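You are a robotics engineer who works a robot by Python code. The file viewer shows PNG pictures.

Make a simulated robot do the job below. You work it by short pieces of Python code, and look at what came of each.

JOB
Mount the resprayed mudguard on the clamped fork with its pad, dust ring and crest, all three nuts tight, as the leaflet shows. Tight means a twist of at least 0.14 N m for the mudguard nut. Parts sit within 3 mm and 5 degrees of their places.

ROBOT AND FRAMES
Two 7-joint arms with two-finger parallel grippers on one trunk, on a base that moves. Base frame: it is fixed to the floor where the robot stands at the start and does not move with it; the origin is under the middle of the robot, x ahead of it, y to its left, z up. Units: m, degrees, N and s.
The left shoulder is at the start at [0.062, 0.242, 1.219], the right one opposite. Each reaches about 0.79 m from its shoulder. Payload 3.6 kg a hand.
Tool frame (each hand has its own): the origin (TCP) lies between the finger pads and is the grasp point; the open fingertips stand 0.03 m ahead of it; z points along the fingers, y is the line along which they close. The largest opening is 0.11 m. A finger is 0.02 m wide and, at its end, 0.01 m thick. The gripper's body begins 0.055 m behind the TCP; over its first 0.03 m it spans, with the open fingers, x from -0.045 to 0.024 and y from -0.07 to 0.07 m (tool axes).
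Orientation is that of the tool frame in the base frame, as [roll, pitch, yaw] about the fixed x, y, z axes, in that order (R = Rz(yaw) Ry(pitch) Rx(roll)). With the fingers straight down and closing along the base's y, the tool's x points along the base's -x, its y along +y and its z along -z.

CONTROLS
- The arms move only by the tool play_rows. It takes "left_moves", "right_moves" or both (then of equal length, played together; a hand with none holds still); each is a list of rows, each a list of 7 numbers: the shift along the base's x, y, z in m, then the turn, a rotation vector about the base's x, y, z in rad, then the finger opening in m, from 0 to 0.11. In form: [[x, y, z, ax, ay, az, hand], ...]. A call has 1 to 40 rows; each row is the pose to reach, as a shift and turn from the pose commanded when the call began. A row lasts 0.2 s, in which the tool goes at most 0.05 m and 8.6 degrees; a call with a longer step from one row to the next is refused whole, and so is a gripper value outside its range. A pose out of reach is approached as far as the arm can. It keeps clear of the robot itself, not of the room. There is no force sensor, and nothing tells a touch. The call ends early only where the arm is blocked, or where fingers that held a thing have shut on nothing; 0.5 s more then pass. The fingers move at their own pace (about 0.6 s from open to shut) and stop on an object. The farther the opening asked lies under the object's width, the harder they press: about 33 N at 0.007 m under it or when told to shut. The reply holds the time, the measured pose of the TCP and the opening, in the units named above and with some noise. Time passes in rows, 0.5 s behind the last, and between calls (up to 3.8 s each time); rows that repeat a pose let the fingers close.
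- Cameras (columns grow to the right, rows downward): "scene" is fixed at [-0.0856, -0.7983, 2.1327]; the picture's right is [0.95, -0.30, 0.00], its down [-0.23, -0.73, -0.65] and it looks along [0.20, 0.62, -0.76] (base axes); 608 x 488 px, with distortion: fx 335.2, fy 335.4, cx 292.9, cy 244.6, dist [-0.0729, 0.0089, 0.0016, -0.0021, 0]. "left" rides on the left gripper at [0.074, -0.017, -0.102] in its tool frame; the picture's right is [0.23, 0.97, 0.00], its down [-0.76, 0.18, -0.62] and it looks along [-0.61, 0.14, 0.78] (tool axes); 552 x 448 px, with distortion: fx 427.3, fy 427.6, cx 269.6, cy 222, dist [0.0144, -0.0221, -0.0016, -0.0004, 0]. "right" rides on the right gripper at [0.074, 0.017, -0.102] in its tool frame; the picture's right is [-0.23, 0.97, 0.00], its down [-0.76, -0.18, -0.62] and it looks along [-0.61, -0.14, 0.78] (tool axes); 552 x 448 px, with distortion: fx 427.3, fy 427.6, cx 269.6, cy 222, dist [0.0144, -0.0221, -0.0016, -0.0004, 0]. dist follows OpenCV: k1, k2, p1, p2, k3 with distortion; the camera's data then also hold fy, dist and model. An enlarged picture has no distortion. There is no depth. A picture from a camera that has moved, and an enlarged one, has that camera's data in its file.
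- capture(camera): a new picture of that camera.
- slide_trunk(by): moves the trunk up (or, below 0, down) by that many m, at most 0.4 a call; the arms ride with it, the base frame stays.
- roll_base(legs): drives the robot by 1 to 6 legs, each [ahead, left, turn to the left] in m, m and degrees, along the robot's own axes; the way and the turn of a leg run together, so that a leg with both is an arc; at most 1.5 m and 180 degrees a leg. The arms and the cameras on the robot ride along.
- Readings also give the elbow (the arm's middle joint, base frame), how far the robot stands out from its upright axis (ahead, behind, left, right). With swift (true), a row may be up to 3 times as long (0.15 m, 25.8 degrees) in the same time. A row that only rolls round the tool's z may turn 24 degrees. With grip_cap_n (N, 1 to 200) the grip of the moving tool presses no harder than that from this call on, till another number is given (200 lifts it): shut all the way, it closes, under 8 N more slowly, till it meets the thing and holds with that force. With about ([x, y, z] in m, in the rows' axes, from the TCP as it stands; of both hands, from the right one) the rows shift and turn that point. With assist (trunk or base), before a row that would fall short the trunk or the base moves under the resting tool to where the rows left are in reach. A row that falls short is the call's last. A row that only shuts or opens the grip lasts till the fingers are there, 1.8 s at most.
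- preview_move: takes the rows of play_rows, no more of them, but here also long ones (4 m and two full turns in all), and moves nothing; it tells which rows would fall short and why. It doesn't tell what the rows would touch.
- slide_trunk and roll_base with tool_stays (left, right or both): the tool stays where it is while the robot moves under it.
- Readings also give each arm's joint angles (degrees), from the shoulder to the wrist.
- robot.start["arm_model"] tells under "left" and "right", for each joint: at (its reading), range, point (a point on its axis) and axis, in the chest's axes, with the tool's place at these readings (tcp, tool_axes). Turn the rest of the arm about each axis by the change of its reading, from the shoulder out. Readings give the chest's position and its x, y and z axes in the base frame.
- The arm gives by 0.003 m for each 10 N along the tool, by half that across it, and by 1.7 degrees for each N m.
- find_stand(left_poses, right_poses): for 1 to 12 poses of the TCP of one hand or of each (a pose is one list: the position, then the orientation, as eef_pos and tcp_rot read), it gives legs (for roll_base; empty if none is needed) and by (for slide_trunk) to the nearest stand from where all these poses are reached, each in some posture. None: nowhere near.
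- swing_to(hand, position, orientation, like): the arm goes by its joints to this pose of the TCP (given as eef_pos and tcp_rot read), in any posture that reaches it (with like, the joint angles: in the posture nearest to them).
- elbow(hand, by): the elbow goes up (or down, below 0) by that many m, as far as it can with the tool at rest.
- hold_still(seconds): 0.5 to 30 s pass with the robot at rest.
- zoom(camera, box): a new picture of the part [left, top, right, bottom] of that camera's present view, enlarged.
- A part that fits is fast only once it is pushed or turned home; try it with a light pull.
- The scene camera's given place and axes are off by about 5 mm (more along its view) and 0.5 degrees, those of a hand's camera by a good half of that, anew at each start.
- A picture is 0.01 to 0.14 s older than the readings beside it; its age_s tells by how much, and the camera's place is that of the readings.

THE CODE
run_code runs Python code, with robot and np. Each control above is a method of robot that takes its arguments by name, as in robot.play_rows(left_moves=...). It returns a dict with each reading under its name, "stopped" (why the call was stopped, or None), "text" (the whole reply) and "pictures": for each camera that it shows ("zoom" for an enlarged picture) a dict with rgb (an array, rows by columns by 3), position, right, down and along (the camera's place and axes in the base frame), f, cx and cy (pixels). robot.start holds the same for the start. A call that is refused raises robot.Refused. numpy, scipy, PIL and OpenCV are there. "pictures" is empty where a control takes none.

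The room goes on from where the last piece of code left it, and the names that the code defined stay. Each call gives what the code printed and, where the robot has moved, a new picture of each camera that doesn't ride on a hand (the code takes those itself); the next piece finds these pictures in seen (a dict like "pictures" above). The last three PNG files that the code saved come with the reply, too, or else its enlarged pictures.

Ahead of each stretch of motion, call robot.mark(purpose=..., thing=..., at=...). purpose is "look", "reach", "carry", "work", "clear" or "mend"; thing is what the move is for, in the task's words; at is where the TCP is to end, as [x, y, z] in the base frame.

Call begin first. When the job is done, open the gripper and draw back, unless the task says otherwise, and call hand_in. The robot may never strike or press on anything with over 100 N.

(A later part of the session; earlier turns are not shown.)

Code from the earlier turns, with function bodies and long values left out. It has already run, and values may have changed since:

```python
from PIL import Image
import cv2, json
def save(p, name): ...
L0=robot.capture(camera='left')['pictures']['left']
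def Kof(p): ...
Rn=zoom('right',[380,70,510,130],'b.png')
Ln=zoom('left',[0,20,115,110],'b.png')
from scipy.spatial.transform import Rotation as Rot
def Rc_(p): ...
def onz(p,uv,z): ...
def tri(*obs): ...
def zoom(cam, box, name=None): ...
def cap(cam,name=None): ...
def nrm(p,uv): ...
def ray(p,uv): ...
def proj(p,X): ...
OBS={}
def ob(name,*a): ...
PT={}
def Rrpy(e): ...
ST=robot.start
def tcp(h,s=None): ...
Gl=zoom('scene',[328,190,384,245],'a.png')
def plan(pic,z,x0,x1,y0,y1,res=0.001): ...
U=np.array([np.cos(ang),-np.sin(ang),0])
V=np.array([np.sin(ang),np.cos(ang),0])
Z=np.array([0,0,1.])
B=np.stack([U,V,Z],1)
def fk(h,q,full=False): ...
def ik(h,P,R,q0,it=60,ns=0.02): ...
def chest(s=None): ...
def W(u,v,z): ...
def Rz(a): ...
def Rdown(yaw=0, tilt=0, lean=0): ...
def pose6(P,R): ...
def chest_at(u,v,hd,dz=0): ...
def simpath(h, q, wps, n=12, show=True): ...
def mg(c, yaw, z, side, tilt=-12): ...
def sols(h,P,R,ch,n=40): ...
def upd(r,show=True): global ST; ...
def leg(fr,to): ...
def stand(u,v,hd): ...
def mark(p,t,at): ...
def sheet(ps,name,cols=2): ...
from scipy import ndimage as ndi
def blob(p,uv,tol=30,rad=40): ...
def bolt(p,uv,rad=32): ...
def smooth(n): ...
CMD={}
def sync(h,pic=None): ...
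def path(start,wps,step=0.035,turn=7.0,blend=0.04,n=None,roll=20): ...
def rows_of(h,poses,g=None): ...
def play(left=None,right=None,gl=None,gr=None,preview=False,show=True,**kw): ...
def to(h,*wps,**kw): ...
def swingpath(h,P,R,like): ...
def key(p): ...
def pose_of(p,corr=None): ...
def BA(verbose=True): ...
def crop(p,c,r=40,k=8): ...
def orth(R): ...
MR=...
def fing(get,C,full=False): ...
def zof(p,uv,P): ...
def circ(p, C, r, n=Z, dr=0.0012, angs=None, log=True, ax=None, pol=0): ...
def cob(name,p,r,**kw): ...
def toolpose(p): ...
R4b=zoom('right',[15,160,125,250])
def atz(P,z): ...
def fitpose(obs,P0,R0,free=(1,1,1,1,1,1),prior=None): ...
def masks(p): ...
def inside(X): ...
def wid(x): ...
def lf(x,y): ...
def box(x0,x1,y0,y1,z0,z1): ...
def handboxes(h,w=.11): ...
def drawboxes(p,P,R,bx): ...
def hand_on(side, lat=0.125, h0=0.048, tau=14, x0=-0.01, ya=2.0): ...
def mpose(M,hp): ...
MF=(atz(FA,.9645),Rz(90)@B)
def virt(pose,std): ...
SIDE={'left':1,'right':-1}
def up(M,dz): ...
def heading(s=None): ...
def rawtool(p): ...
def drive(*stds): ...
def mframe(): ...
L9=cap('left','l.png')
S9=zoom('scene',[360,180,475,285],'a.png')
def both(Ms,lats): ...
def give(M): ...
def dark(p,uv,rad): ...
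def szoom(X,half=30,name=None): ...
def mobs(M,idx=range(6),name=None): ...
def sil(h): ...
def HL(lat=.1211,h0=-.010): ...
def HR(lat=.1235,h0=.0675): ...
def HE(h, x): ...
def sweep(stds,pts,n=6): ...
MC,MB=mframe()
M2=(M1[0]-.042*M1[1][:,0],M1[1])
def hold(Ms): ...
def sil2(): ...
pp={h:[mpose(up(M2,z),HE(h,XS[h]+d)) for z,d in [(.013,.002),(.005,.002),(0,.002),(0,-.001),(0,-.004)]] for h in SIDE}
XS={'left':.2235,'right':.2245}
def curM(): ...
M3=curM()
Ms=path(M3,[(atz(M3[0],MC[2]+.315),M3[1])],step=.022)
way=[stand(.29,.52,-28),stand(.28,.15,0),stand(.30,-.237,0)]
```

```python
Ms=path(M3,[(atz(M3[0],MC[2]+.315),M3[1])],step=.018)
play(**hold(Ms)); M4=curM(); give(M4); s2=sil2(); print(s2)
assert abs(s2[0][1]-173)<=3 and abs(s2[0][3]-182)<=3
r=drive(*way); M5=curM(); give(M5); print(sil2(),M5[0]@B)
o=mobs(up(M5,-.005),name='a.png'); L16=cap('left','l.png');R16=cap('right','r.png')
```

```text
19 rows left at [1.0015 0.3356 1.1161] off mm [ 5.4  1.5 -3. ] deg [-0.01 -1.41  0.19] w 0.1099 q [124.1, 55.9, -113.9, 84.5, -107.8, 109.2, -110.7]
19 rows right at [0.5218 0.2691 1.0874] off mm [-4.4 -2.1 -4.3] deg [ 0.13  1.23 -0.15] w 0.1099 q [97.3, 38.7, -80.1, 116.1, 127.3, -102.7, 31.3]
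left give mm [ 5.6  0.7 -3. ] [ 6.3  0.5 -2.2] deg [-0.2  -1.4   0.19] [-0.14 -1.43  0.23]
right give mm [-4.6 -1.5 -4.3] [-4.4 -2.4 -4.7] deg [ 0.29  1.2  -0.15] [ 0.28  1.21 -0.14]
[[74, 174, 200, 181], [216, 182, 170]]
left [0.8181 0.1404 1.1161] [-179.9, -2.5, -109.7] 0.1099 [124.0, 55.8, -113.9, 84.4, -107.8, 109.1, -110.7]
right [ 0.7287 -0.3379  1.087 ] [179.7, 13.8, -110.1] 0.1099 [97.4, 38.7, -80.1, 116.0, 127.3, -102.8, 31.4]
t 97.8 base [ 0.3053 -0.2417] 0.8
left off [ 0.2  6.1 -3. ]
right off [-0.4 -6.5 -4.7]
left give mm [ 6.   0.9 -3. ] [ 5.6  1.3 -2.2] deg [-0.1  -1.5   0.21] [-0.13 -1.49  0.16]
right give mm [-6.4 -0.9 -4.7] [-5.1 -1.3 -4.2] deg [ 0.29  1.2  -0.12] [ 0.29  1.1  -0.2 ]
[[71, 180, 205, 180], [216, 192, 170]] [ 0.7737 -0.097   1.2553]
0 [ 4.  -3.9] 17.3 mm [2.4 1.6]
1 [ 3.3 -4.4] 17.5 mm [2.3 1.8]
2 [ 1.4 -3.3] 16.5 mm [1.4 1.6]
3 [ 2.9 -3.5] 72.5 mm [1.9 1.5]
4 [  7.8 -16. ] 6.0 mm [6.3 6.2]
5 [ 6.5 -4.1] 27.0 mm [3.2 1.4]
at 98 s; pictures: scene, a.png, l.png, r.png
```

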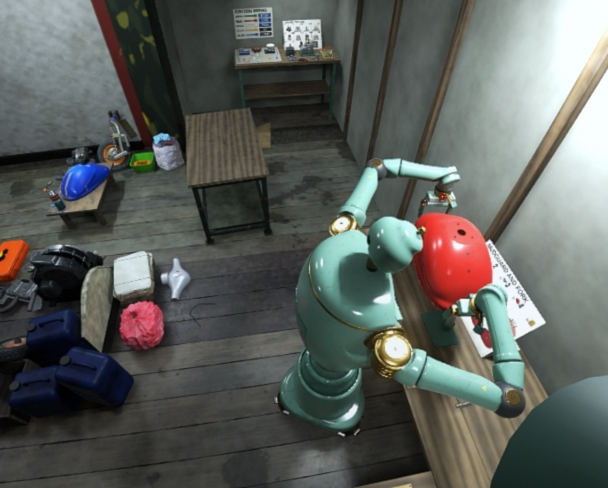

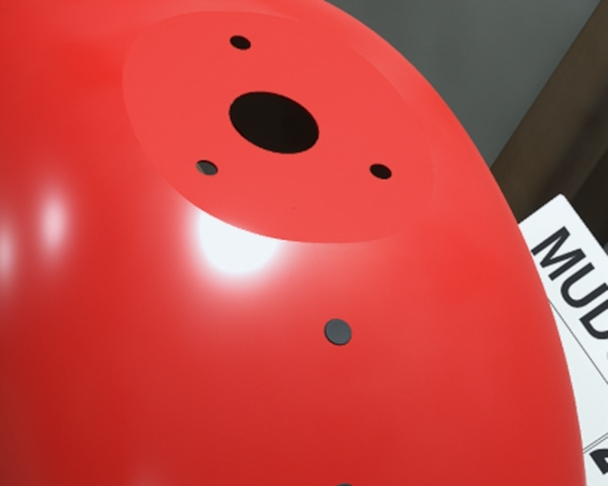

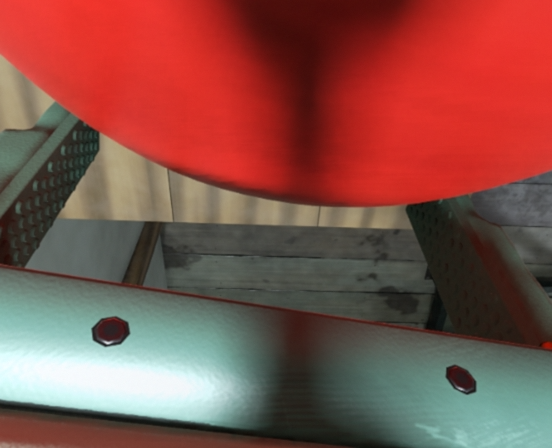

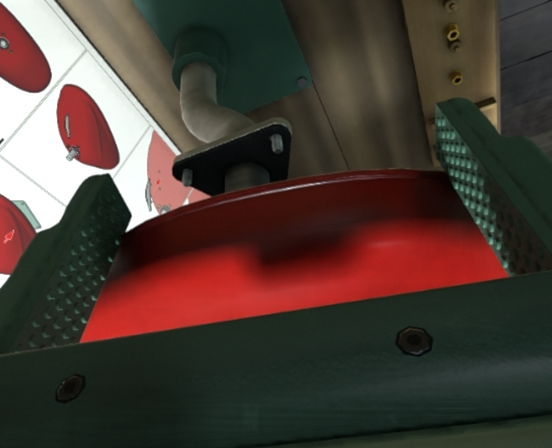

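```python
def hzoom(h,X,half=46,name=None):
    u,v=proj(cap(h),X)[0]; u=np.clip(u,half,552-half); v=np.clip(v,half*.812,448-half*.812); return zoom(h,[u-half,v-half*.812,u+half,v+half*.812],name)
K16={n:hzoom('right',PT[n]) for n in ['sA','sB','b4','n2','n3']}
def marked(p,X,col=(255,0,255)):
    g=np.clip((p['rgb']/255.)**.7*255,0,255).astype(np.uint8)
    for uv in proj(p,X): cv2.drawMarker(g,(int(round(uv[0])),int(round(uv[1]))),col,cv2.MARKER_CROSS,9,1)
    return g
sheet([marked(p,PT[n]) for n,p in K16.items()],'b.png',3); print({n:proj(p,PT[n])[0].round(1) for n,p in K16.items()})
FA=(PT['sA']+PT['sB']+PT['sC'])/3+.002*V; RF=Rz(90)@B
off=-W(.0012,.0008,0)
mark('carry','mudguard',mpose((atz(FA,.965),RF),HE('right',.231))[0])
Ms=path(M5,[(atz(FA+off,M5[0][2]),RF),(atz(FA+off,1.05),RF)],step=.016,turn=2,blend=.03)
play(**hold(Ms)); M6=curM(); give(M6); print(sil2())
o=mobs((atz(FA,1.0455),RF),idx=[0,1,2,5],name='a.png')
```

```text
{'sA': array([276.1, 224.3]), 'sB': array([275.8, 224.5]), 'b4': array([276. , 223.9]), 'n2': array([275., 199.]), 'n3': array([275.9, 224.4])}
25 rows left at [0.7787 0.0013 0.9127] off mm [-2.   3.9 -1. ] deg [1.1 0.2 0.3] w 0.1099 q [94.7, 47.4, -108.4, 100.6, -116.5, 81.0, -59.7]
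25 rows right at [ 0.7795 -0.4833  0.8827] off mm [-1.2 -6.7 -3.6] deg [-1.1   0.68 -0.11] w 0.1099 q [65.4, 52.1, -74.4, 97.9, 106.0, -87.6, -21.2]
left give mm [ 3.9  2.  -1. ] [ 3.1  1.2 -2.5] deg [ 0.2 -1.1  0.3] [ 0.28 -1.09  0.25]
right give mm [-6.7  1.2 -3.6] [-8.   1.6 -3.5] deg [ 0.68  1.1  -0.11] [ 0.65  1.2  -0.33]
[[64, 163, 203, 173], [215, 182, 170]]
0 [-0.5  2.8] 17.6 mm [-0.8 -1.2]
1 [-1.3  2.6] 17.4 mm [-1.1 -1. ]
2 [-2.6  3.7] 16.6 mm [-1.9 -1.5]
5 [1.9 2.7] 25.1 mm [ 0.1 -1.2]
at 103 s; pictures: scene, b.png, a.png
```

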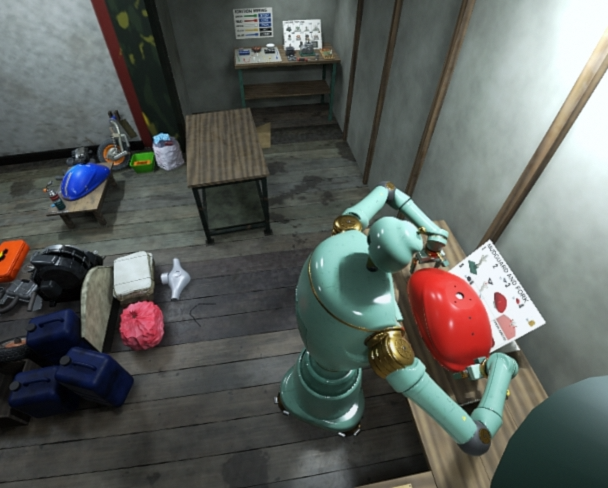

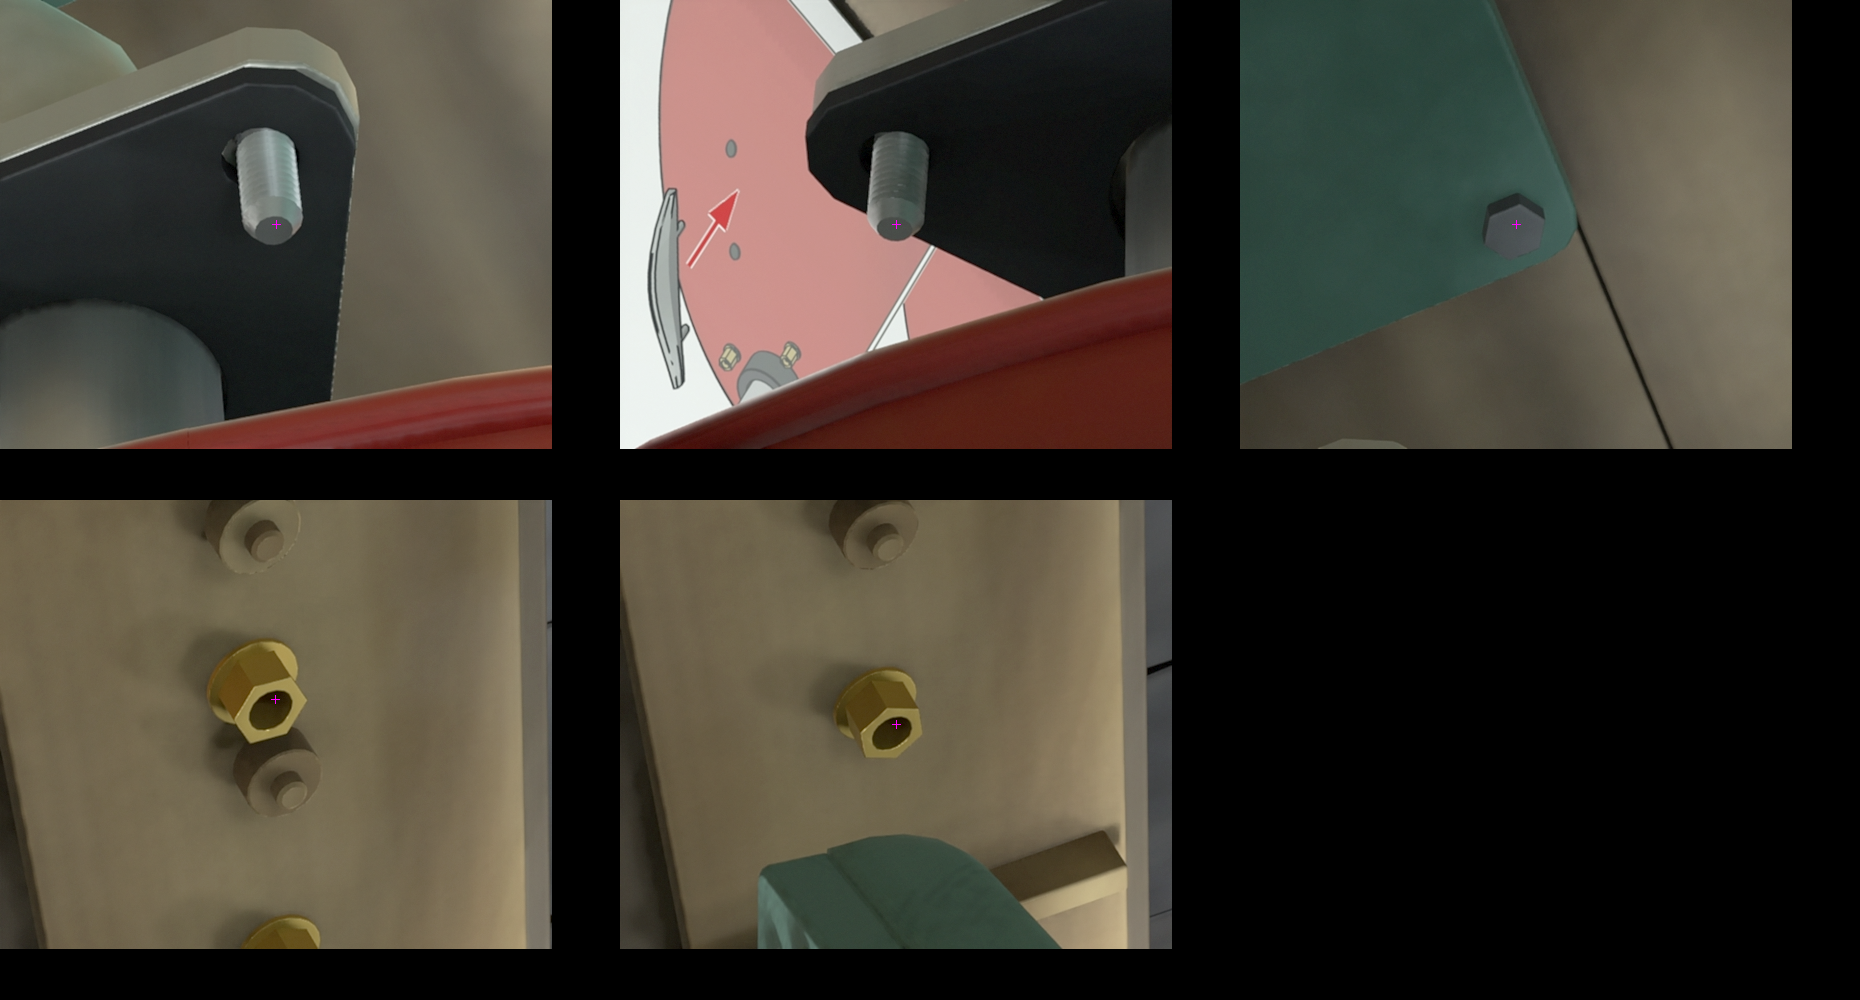

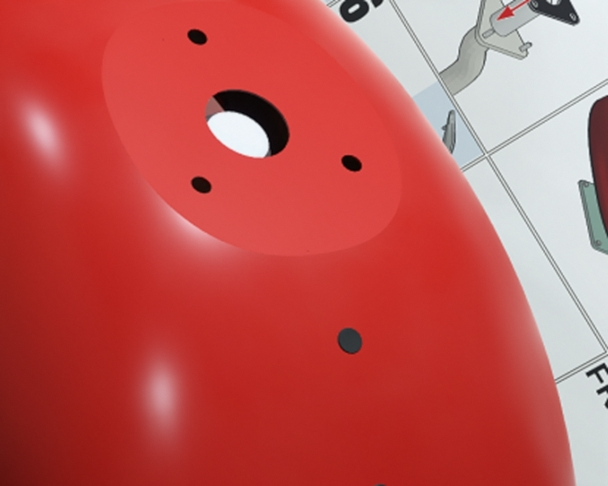

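```python
print(sil2())
XS={'left':.2228,'right':.224}
RF2=Rot.from_rotvec(U*np.radians(.35)).as_matrix()@Rz(-.75)@RF; C2=M6[0]+W(.0007,.0007,0)
Ms=[(atz(C2,1.049),RF2)]+path((atz(C2,1.049),RF2),[(atz(C2,.987),RF2)],step=.008)
play(**hold(Ms)); M7=curM(); give(M7); print(sil2())
o=mobs((atz(FA,.9815),RF),idx=[0,1,5],name='a.png'); L17=cap('left','l.png');R17=cap('right','r.png')
```

```text
[[64, 163, 203, 173], [215, 182, 170]]
12 rows left at [0.7805 0.0031 0.85  ] off mm [-4.   4.9 -2.2] deg [ 1.35 -0.02  0.36] w 0.1099 q [88.2, 43.8, -110.8, 94.1, -117.7, 73.2, -58.6]
12 rows right at [ 0.7763 -0.482   0.8168] off mm [-2.  -7.6 -5.1] deg [-1.14  0.59 -0.18] w 0.1099 q [58.3, 48.5, -74.7, 91.1, 98.5, -79.4, -27.1]
left give mm [ 4.8  4.1 -2.2] [ 4.8  2.1 -2.9] deg [ 0.   -1.35  0.36] [ 0.05 -1.41  0.17]
right give mm [-7.7  1.9 -5. ] [-7.1  1.5 -5.2] deg [ 0.58  1.15 -0.19] [ 0.6   1.2  -0.23]
[[64, 161, 203, 173], [215, 179, 170]]
0 [-2.8 -0.7] 16.1 mm [-1.   0.5]
1 [-2.4  0.7] 15.7 mm [-1.1 -0.2]
5 [-2.9  1.1] 24.3 mm [-1.4 -0.3]
at 106 s; pictures: scene, a.png, l.png, r.png
```

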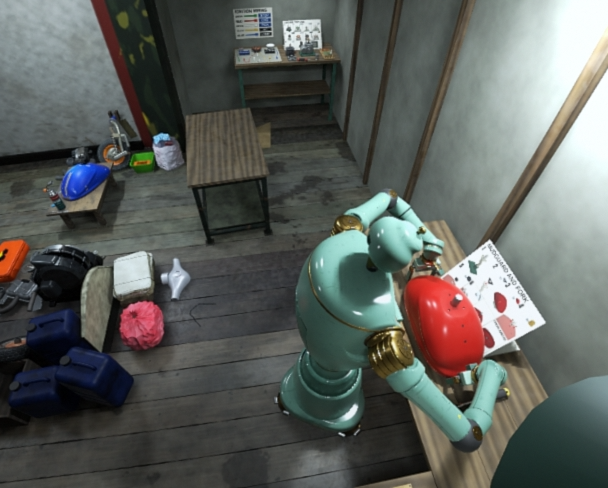

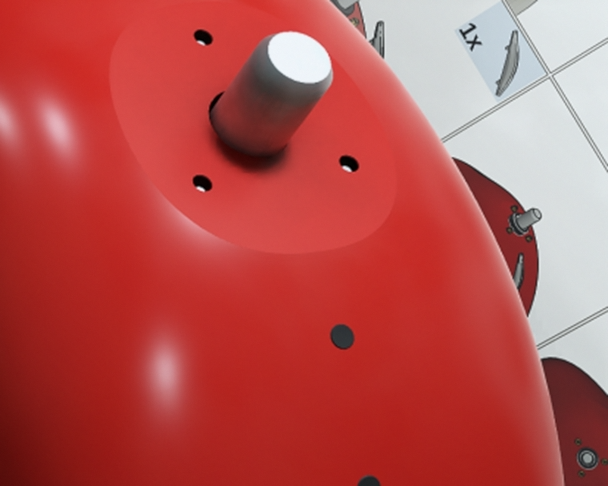

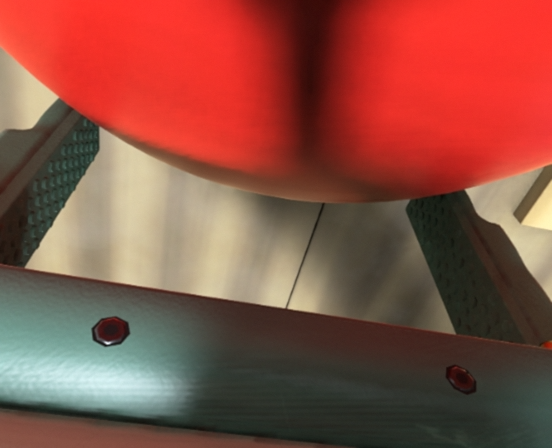

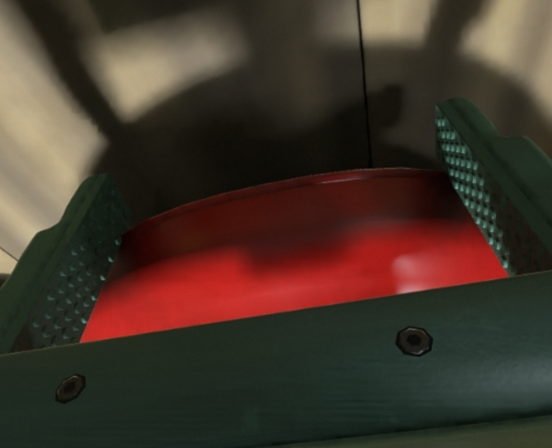

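```python
C3=C2+W(.0008,0,0)
play(**hold([(atz(C3,z),RF2) for z in (.9855,.983,.980,.977,.974,.971,.9685,.9675)])); M8=curM(); give(M8); print(sil2())
o=mobs((atz(FA,.9655),RF),idx=[5],name='a.png')
```

```text
8 rows left at [0.7836 0.0038 0.8362] off mm [-1.7  5.5  3.5] deg [ 0.95 -0.11  0.27] w 0.1099 q [86.2, 42.9, -110.6, 91.7, -117.7, 71.3, -59.1]
8 rows right at [ 0.7774 -0.4825  0.8005] off mm [-1.7 -8.  -1.9] deg [-0.85  0.2  -0.39] w 0.1099 q [56.7, 47.1, -74.5, 88.3, 97.0, -77.1, -29.5]
left give mm [5.5 1.8 3.5] [6.9 2.5 2.8] deg [-0.1  -0.95  0.27] [-0.09 -1.07  0.35]
right give mm [-8.1  1.6 -1.8] [-7.7  0.9 -1.9] deg [ 0.19  0.85 -0.39] [ 0.15  0.82 -0.39]
[[63, 161, 203, 172], [216, 182, 172]]
5 [ 1.8 -3. ] 24.1 mm [1.3 1.1]
at 108 s; pictures: scene, a.png
```

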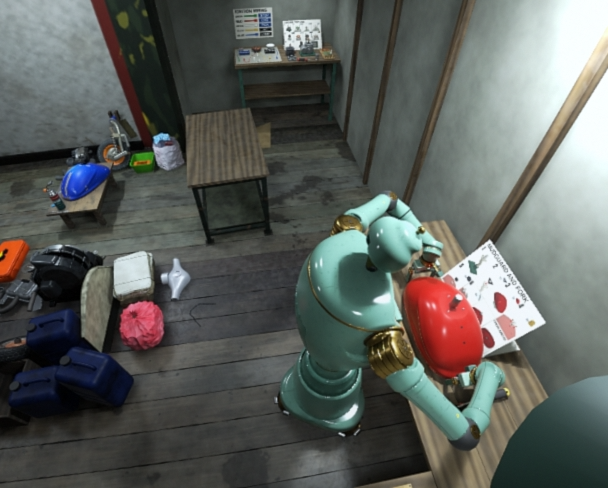

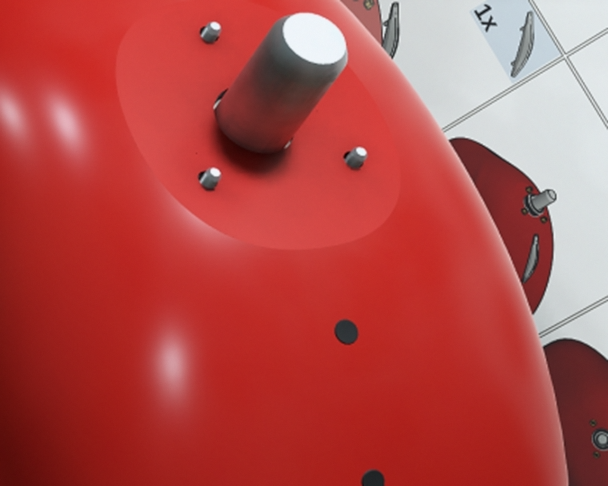

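```python
ob('sA',(K16['sA'],(273.5,230.5))); ob('sB',(K16['sB'],(275,228))); ob('b4',(K16['b4'],(274,231))); ob('n2',(K16['n2'],(270,210))); ob('n3',(K16['n3'],(271,233)))
BA(['sA','sB','sC','n1','n2','n3','p1','p2','p3','bc1','ring'])
def hexang(p,C):
    im=cv2.GaussianBlur(p['rgb'].astype(np.float32),(0,0),0.7).sum(2); best=[]
    for af in np.arange(.0094,.0108,.0002):
        for a in np.arange(-30,30,1.):
            pts=[];pto=[]
            for k in range(6):
                n=Rz(a+60*k)@U; t=np.cross(Z,n)
                for s in np.linspace(-.0024,.0024,7): pts.append(C+n*(af/2-.0002)+t*s); pto.append(C+n*(af/2+.0002)+t*s)
            i,o_=proj(p,np.array(pts)),proj(p,np.array(pto))
            best.append((np.abs(ndi.map_coordinates(im,i.T[::-1],order=1)-ndi.map_coordinates(im,o_.T[::-1],order=1)).mean(),a,af))
    return np.round(max(best),4)
for n,ps in [('n1',[(Ln,(45,160)),(Rn,(142,254))]),('n2',[(Ln,(241,219)),(K16['n2'],(270,210))]),('n3',[(R4b,(232.4,247.8)),(Ln,(466,304))])]:
    print(n,[hexang(p,onz(p,uv,PT[n][2])) for p,uv in ps])
Pt,Rt=toolpose(L0)
for uv,zz in [((298,311),-.055),((398,283),-.055),((298,447),.03),((343,445),.03)]:
    print(uv,(onz(Gl,uv,Pt[2]-zz)-Pt)@Rt)
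sheet([drawboxes(Gl,Pt,Rt,handboxes('left')),drawboxes(S9,*toolpose(L9),handboxes('left')),R4b,szoom(CMD['left'][0]+.06*Z)],'a.png')
```

```text
sA [ 0.7496 -0.2612  0.9746] sd [0.4 0.3 0.7] res [1.1 0.5 0.3 0.3 0.1 0.2]
ring [ 0.5931 -0.2874  0.7871] sd [1.3 0.5 2.7] res [0.9 0.4]
n1 [ 0.5987 -0.1993  0.7809] sd [0.5 0.3 0.8] res [2.4 0.5 0.7]
n2 [ 0.5959 -0.1536  0.7809] sd [0.4 0.3 0.8] res [1.4 1.2 0.4 0.5]
n3 [ 0.5963 -0.0986  0.781 ] sd [0.4 0.3 0.8] res [0.6 0.4 0.6 0.3 0.1 0.1]
p1 [ 0.5939 -0.2274  0.7825] sd [0.5 0.4 0.9] res [2.2 0.6]
p2 [ 0.5941 -0.1825  0.7824] sd [0.5 0.3 0.8] res [3.3 0.4 0.3]
p3 [ 0.594  -0.1373  0.7826] sd [0.5 0.3 0.9] res [1.1 0.5]
bc1 [ 0.5538 -0.4666  0.7711] sd [0.6 0.5 1. ] res [1.7 0.6]
sB [ 0.8138 -0.2612  0.9744] sd [0.5 0.3 0.7] res [0.4 0.6 0.4]
sC [ 0.7817 -0.1951  0.9745] sd [0.4 0.3 0.7] res [0.2 0.3 0.1]
scene [ 7.4  1.5 -2.5  3.7 -1.3  5.6] [2.1 1.9 1.4 1.1 1.2 1. ]
left [ 1.4 -0.1  1.1  2.8 -1.4  1.7] [0.3 0.4 0.8 1.2 1.3 0.8]
right [ 0.  -1.7  0.2  5.8 -1.4  0.8] [0.2 0.4 0.8 0.9 0.9 0.8]
cost 43.6 153 shots rms [0.36 0.35 0.34 0.45 0.38 0.33]
n1 [array([99.3019, 17.    ,  0.0096]), array([155.6878,  20.    ,   0.01  ])]
n2 [array([130.3136,  21.    ,   0.0098]), array([141.7774,  21.    ,   0.01  ])]
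n3 [array([130.9191,   3.    ,   0.0098]), array([131.7961,   2.    ,   0.0098])]
(298, 311) [ 0.0202 -0.0528 -0.055 ]
(398, 283) [-0.0264 -0.0509 -0.055 ]
(298, 447) [ 0.0094 -0.0569  0.03  ]
(343, 445) [-0.0098 -0.062   0.03  ]
at 108 s; pictures: a.png
```

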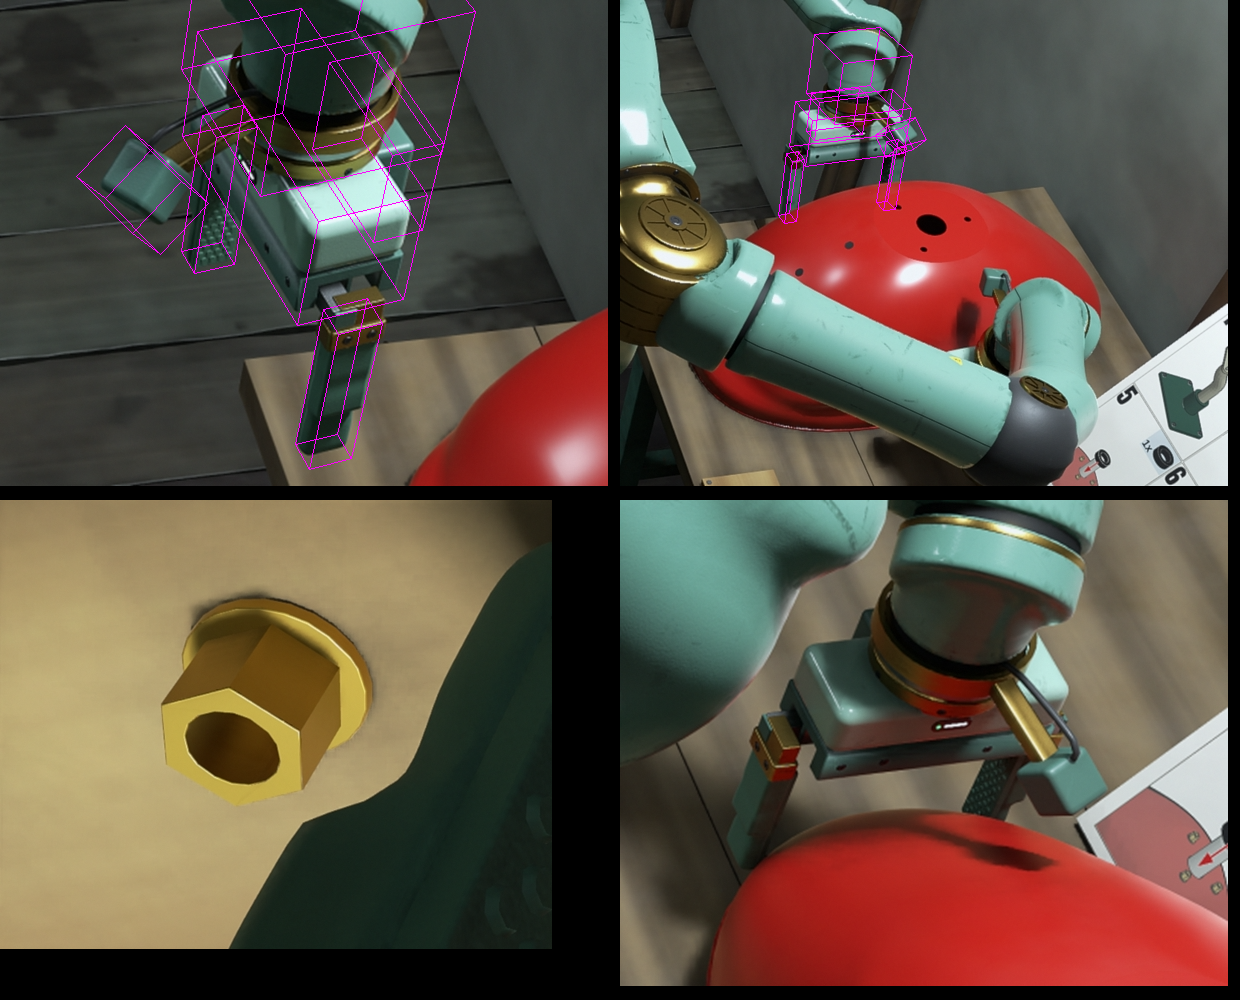

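```python
N3=PT['n3'].copy()
pl=[mpose(M8,HE('left',x)) for x in (.226,.230,.236)]; pr=[mpose(M8,HE('right',x)) for x in (.227,.231,.237)]
pl+=path(pl[-1],[mpose(up(M8,.03),HE('left',.25)),(W(.765,.035,.935),Rdown(112)),(W(.68,-.01,.94),Rdown(190)),(W(.60,-.09,.925),Rdown(262)),(atz(N3,.828),Rdown(272.5))],turn=8.4,step=.03,blend=.04)
pr+=path(pr[-1],[mpose(up(M8,.03),HE('right',.25)),(W(.72,-.52,1.05),Rdown(78,35))],step=.025,turn=3)
n=len(pl); gl=np.interp(np.arange(n),[0,8,n-6],[.11,.11,.022])
r=play(left=pl,right=pr,gl=gl,preview=True); assert 'every row' in r['text']
mark('reach','nut',atz(N3,.804))
play(left=pl,right=pr,gl=gl,grip_cap_n=20)
L18=cap('left','l.png'); L18a=hzoom('left',N3,name='a.png'); R18=hzoom('right',FA,75,name='b.png')
```

```text
31 every row is in reach
31 rows left at [ 0.5943 -0.1004  0.8297] off mm [-2.  -1.8  1.7] deg [0.08 0.4  0.01] w 0.022 q [58.6, 41.4, -93.0, 127.7, -162.4, 103.9, 148.0]
31 rows right at [ 0.719 -0.521  1.049] off mm [-1. -1. -1.] deg [-0.03  0.34  0.14] w 0.1096 q [66.8, 79.1, -59.0, 119.0, 131.8, -79.6, -20.4]
at 114 s; pictures: scene, l.png, a.png, b.png
```

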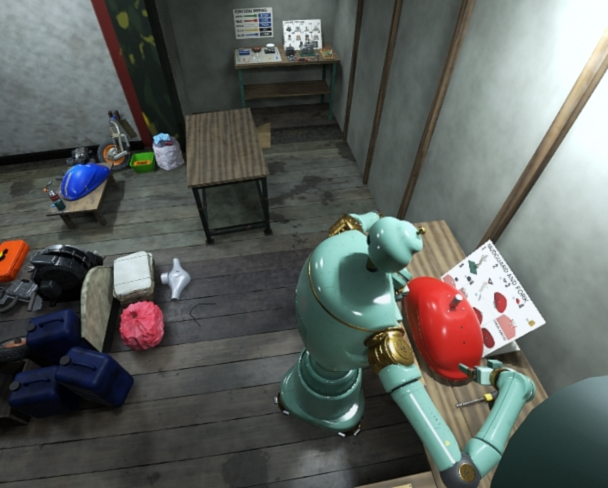

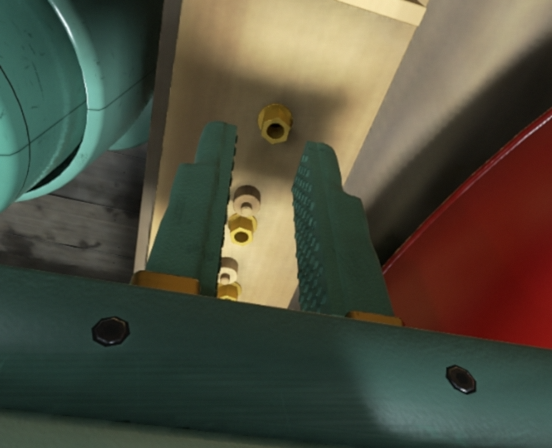

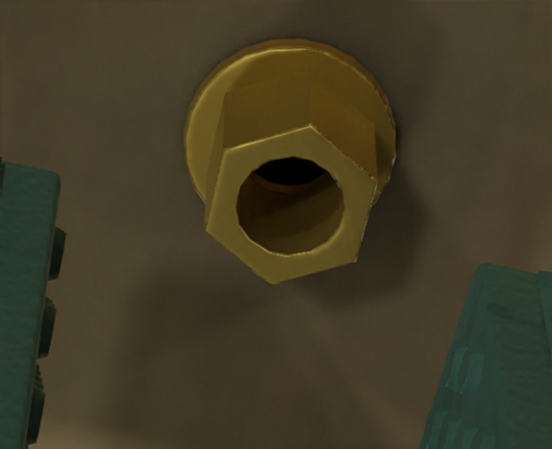

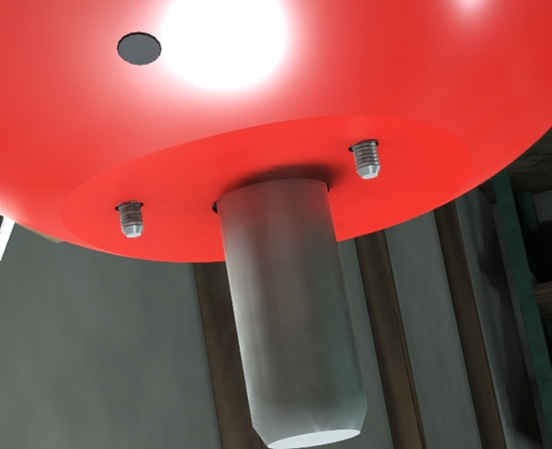

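```python
def cob2(name,p,uv,r,**kw):
    C,rr,e=circ(p,onz(p,uv,PT[name][2]),r,dr=.0006,**kw); uv2=proj(p,C)[0]; print(name,uv2.round(1),'d mm',round(rr*2000,2),'err',round(e,3),'shift',((C-PT[name])@B*1000).round(2)); return (p,tuple(uv2))
ob('n3',cob2('n3',L18a,(290,206),.0033)); d=onz(*OBS['n3'][-1],PT['n3'][2])-PT['n3']
L18b=hzoom('left',PT['n2']); ob('n2',cob2('n2',L18b,proj(L18b,PT['n2']+d)[0],.0033))
ob('sA',(R18,(369,176))); ob('sB',(R18,(133,235)))
R18a=hzoom('right',PT['sA'],name='a.png'); R18c=hzoom('right',atz(FA,.955)-.115*V,70,name='b.png')
BA(['sA','sB','sC','n1','n2','n3'])
Pt,Rt=toolpose(L18a); print('tool',Pt@B,'nut in tool',(onz(*OBS['n3'][-1],PT['n3'][2])-Pt)@Rt, 'cmd err',(Pt-CMD['left'][0])@B)
print('hex',hexang(L18a,onz(*OBS['n3'][-1],PT['n3'][2])))
print('guard top',zof(R18,(364.5,145),PT['sA']),zof(R18,(129,206),PT['sB']),'steerer top',zof(R18,(314,438),FA),'chamfer',zof(R18,(309,410),FA),'dia',np.linalg.norm(onz(R18,(217,207),.967)-onz(R18,(329,188),.967)))
for zz in [.772,.7725,.773]:
    c=circ(L18a,atz(PT['n3'],zz),.0068,angs=range(10,171,5),dr=.0008); print(zz,c[0]@B,c[1:])
E=Pt-CMD['left'][0]
for n,y,ln_ in [('n3',272.5,0),('n2',291,1.5),('n1',289,2.5)]:
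    print((Rdown(y,0,ln_)[:,2]@B).round(3)); play(left=[(atz(PT[n],.804)-E,Rdown(y,0,ln_))],preview=True)
```

```text
n3 [289.7 206.2] d mm 6.64 err 0.034 shift [0.49 1.42 0.  ]
n2 [289.2 207.6] d mm 6.61 err 0.018 shift [0.6 1.9 0. ]
sA [ 0.7498 -0.2612  0.9744] sd [0.3 0.3 0.6] res [1.1 0.5 0.2 0.4 0.1 0.3 0.2]
n1 [ 0.5991 -0.1991  0.7804] sd [0.4 0.3 0.7] res [2.4 0.5 0.7]
n2 [ 0.5962 -0.1534  0.7804] sd [0.3 0.3 0.7] res [1.4 1.5 0.3 0.5 0.5]
n3 [ 0.5966 -0.0984  0.7806] sd [0.3 0.3 0.7] res [0.7 0.5 0.6 0.2 0.2 0.1 0.3]
sB [ 0.814  -0.2611  0.9743] sd [0.4 0.3 0.6] res [0.5 0.7 0.5 0.2]
sC [ 0.782  -0.1951  0.9743] sd [0.3 0.3 0.6] res [0.2 0.4 0.1]
scene [ 7.4  1.7 -2.5  3.8 -1.2  5.5] [2.  1.9 1.3 1.1 1.2 1. ]
left [ 1.4 -0.1  1.3  2.4 -1.3  1.9] [0.3 0.4 0.7 1.2 1.3 0.8]
right [ 0.  -1.7  0.6  5.9 -1.2  0.8] [0.2 0.3 0.6 0.9 0.8 0.7]
cost 47.0 161 shots rms [0.37 0.4  0.29 0.45 0.34 0.35]
tool [ 0.594  -0.1005  0.8285] nut in tool [0.0019 0.003  0.0479] cmd err [-0.0024 -0.0019  0.0005]
hex [77.1168  3.      0.01  ]
guard top 0.9662234331862973 0.9663033726879204 steerer top 1.0319313445396852 chamfer 1.0245968754891268 dia 0.03040161813035503
0.772 [ 0.5967 -0.0985  0.772 ] (np.float64(0.0070060803786076205), np.float64(0.05354556681403701))
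0.7725 [ 0.5966 -0.0983  0.7725] (np.float64(0.006977991121785102), np.float64(0.0493084323414817))
0.773 [ 0.5966 -0.098   0.773 ] (np.float64(0.006967660062959314), np.float64(0.048502587016110814))
[ 0.  0. -1.]
1 every row is in reach
[-0.024 -0.009 -1.   ]
1 every row is in reach
[-0.041 -0.014 -0.999]
1 every row is in reach
at 114 s; pictures: scene, a.png, b.png
```

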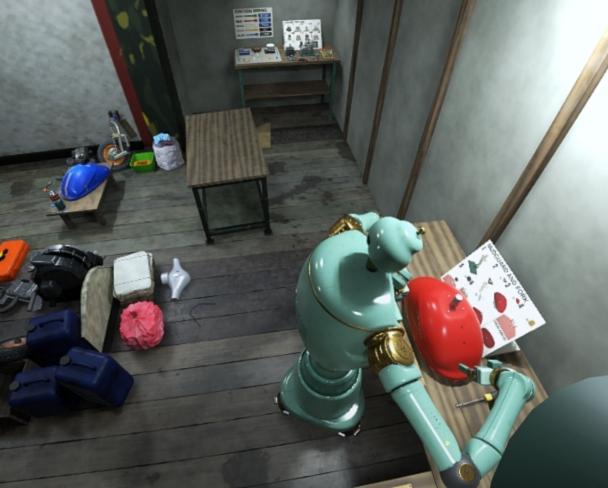

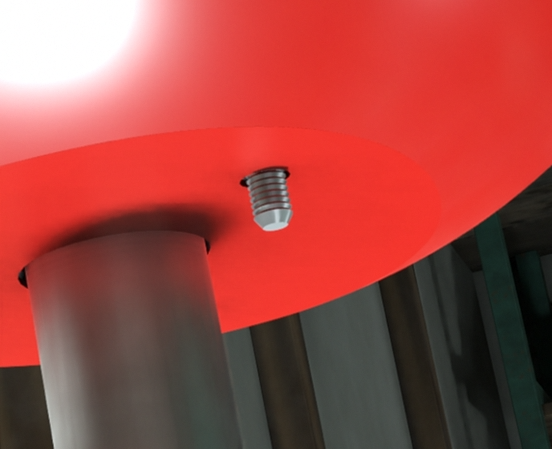

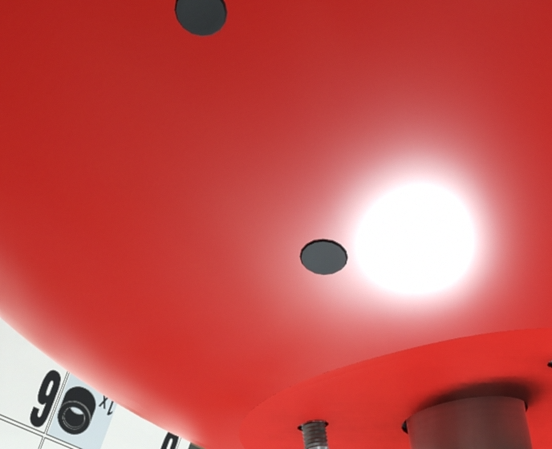

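```python
CMD['left']=(Pt,CMD['left'][1]); Pr,Rr=toolpose(R18); CMD['right']=(Pr,CMD['right'][1])
G=atz(PT['n3'],.8036); RG=Rdown(273)
mark('reach','nut',G)
p=[(atz(G,z),RG) for z in (.822,.812,.8055,.8036,.8036)]
play(left=p,gl=[.022,.018,.018,.018,0.0],grip_cap_n=20)
assert .007<ST['left_width']<.0115
SAxy=PT['sA']; 
q=simpath('left',ST['left_joint angles'],[(atz(G,1.0),RG,chest()),(atz(SAxy,1.01),RG,chest())])
yw=273+np.clip(158-q[6],-40,40); print(yw)
mark('carry','nut',atz(SAxy,1.005))
p=to('left',(atz(G,1.0),RG),(atz(SAxy-.05*U+.03*V,1.035),Rdown(yw)),(atz(SAxy,1.03),Rdown(yw)),(atz(SAxy,1.0125),Rdown(yw)),blend=.05)
play(left=p)
L19=hzoom('left',atz(SAxy,.98),name='a.png'); R19=hzoom('right',atz(SAxy,.98),name='b.png')
```

```text
5 rows left at [ 0.5966 -0.0974  0.805 ] off mm [-0.1  1.   1.4] deg [0.08 0.4  0.11] w 0.0094 q [55.6, 41.0, -93.1, 123.7, -163.5, 100.3, 147.7]
left [ 0.597 -0.098  1.   ] [  85.   42.  -85.  142. -136.  117.  152.] err 0.0 elbow [0.61 0.19 1.17]
left [ 0.75  -0.261  1.01 ] [  96.    8.  -92.   90. -124.  106.  141.] err 0.0 elbow [0.68 0.02 1.21]
290.16598261759304
16 rows left at [ 0.7498 -0.2609  1.0125] off mm [-0.   0.2  0. ] deg [-0.2   0.25  0.05] w 0.0094 q [85.5, 7.8, -78.9, 90.7, -143.9, 123.4, 147.6]
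at 120 s; pictures: scene, a.png, b.png
```

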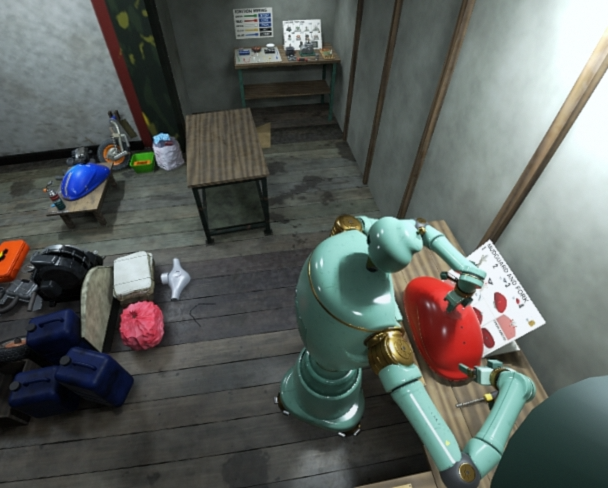

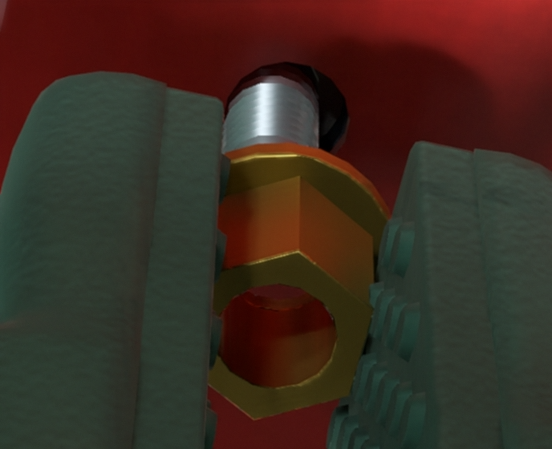

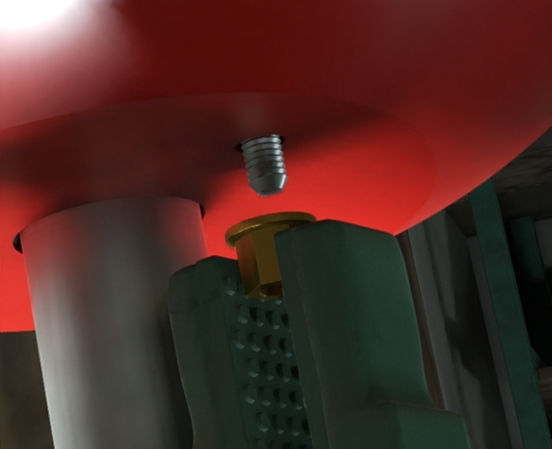

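```python
def ring_(C,r,n=40,a0=0): 
    th=np.radians(a0+np.arange(n+1)*360/n); return C+r*(np.cos(th)[:,None]*U+np.sin(th)[:,None]*V)
def over(p,curves,k=2,gam=.7):
    g=cv2.resize(np.clip((p['rgb']/255.)**gam*255,0,255).astype(np.uint8),None,fx=k,fy=k,interpolation=cv2.INTER_CUBIC)
    for c,col in curves:
        cv2.polylines(g,[(((proj(p,c)+.5)*k-.5)*16).round().astype(np.int32)],False,col,1,cv2.LINE_AA,4)
    return g
ZG=.9663
def studwire(S): return [(ring_(atz(S,ZG),.003),(0,255,0)),(ring_(atz(S,S[2]-.002),.003),(0,255,0)),(ring_(S,.0018),(0,255,0))]
def nutwire(T,a): return [(ring_(T,.0033),(0,255,255)),(ring_(T,.00577,6,a+30),(0,255,255)),(ring_(T-.0085*Z,.007),(0,255,255)),(ring_(T-.010*Z,.007),(0,255,255))]
Pt,Rt=toolpose(L19)
for zt in (.0225,.0235,.0245):
    T,r_,e=circ(L19,onz(L19,(277,335),Pt[2]-zt),.0033,dr=.0005); Fl=circ(L19,T-.0085*Z,.007,angs=range(70,135,3),dr=.0004)
    print(zt,'nut in tool',(T-Pt)@Rt,r_,e,'off stud',(T-SAxy)@B)
T=circ(L19,onz(L19,(277,335),Pt[2]-.0235),.0033,dr=.0005)[0]
Image.fromarray(np.hstack([over(p,studwire(SAxy)+nutwire(T,yw-270)) for p in (L19,R19)])).save('a.png')
```

```text
0.0225 nut in tool [-0.0002 -0.0003  0.0225] 0.003337037751151201 0.04792098196468764 off stud [ 0.0006 -0.0008  0.0166]
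0.0235 nut in tool [-0.0008 -0.0002  0.0235] 0.0033650175273554953 0.04815690650729668 off stud [ 0.0009 -0.0013  0.0156]
0.0245 nut in tool [-0.0014 -0.0001  0.0245] 0.003391698097609488 0.049284582908622546 off stud [ 0.0013 -0.0018  0.0146]
at 120 s; pictures: none, as the robot has not moved
```

View /workdir/runs/start0/a.png

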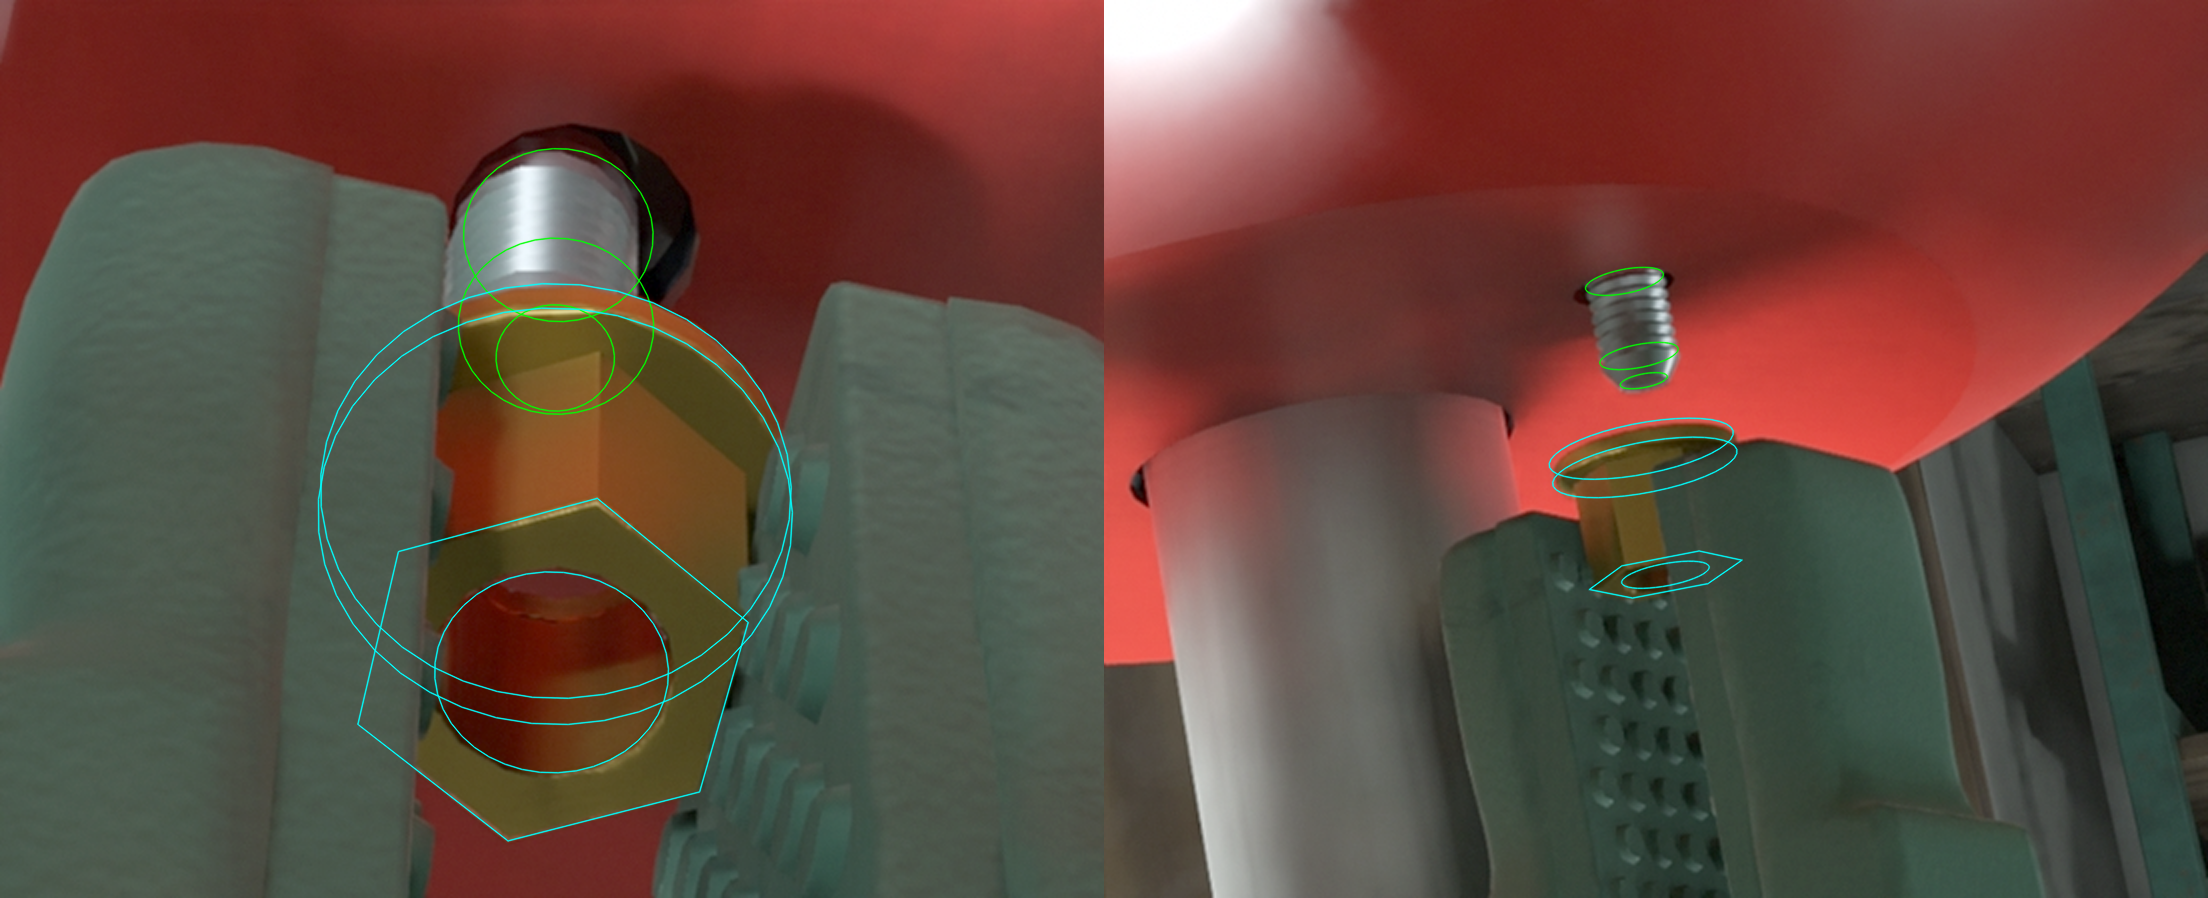

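```python
C=CMD['left'][0]+W(-.00065,.0003,0)
play(left=[(atz(C,z),Rdown(yw)) for z in (1.010,1.0075,1.0055,1.004)])
def look(S,name='a.png',z=.975):
    l=hzoom('left',atz(S,z)); r=hzoom('right',atz(S,.98)); sheet([l,r],name); return l,r
L20,R20=look(SAxy)
def twist(h='left'):
    p=cap(h); R2_=Rc_(p)@MR[h].T; f=lambda R:np.degrees(Rot.from_matrix(R@CMD[h][1].T).as_rotvec())[2]
    c,Rch=chest(); pf,rf=fk(h,ST[h+'_joint angles'])
    print('twist give',round(f(tcp(h)[1]),2),round(f(R2_),2),round(f(orth(Rch@rf)),2),'cam off',((rawtool(p)-CMD[h][0])@B*1000).round(1),'fk off',((c+Rch@pf-CMD[h][0])@B*1000).round(1))
twist()
```

```text
4 rows left at [ 0.7492 -0.2611  1.0041] off mm [ 0.1 -0.3  0.1] deg [-0.23  0.34  0.05] w 0.0094 q [84.6, 7.9, -79.2, 90.7, -144.4, 122.6, 147.9]
twist give 0.05 0.06 0.01 cam off [-0.4 -0.2  1.6] fk off [-0.4  1.1  1.2]
at 121 s; pictures: scene, a.png
```

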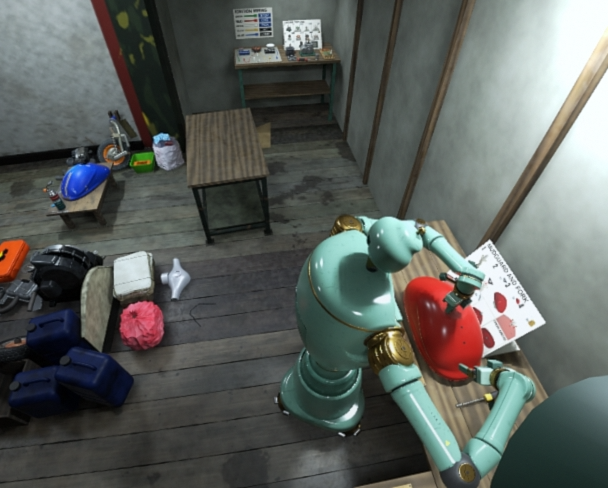

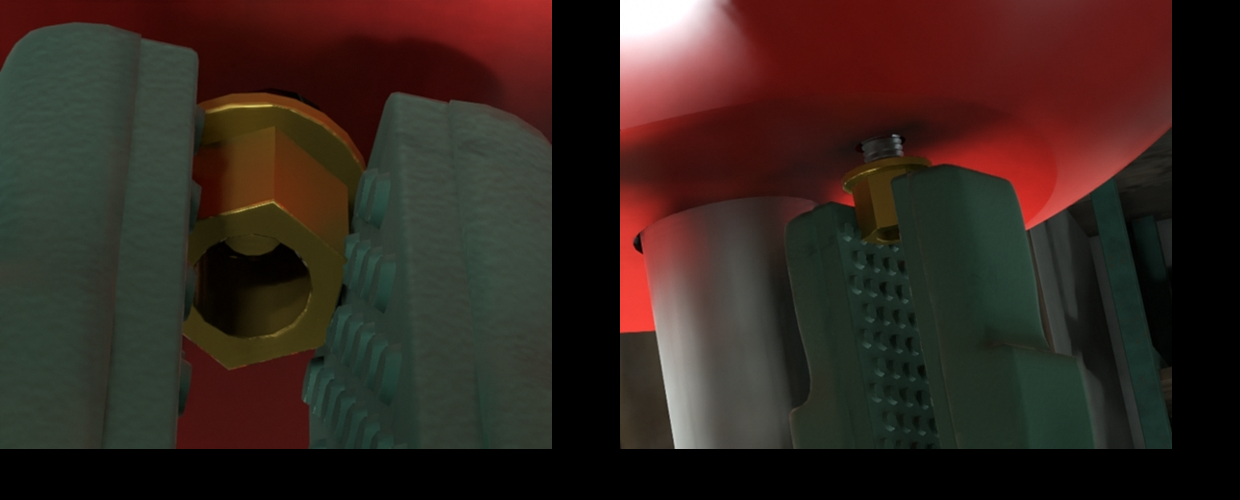

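```python
mark('work','nut',atz(C,1.0))
p=[(atz(C,1.0025),Rdown(yw))]
p+=[(atz(C,1.0025),Rdown(yw-a)) for a in (10,30,53,76,99,122,145,167,180)]
play(left=p); yw-=180; twist()
L21,R21=look(SAxy)
```

```text
10 rows left at [ 0.7496 -0.2622  1.0051] off mm [ 0.4 -1.3  2.6] deg [ 0.01 -0.32  0.15] w 0.0094 q [102.1, 7.7, -100.5, 90.7, -114.1, 95.9, -17.3]
twist give 0.15 0.14 -0.01 cam off [ 0.9 -1.3  1.1] fk off [-0.2 -1.3  1.8]
at 123 s; pictures: scene, a.png
```

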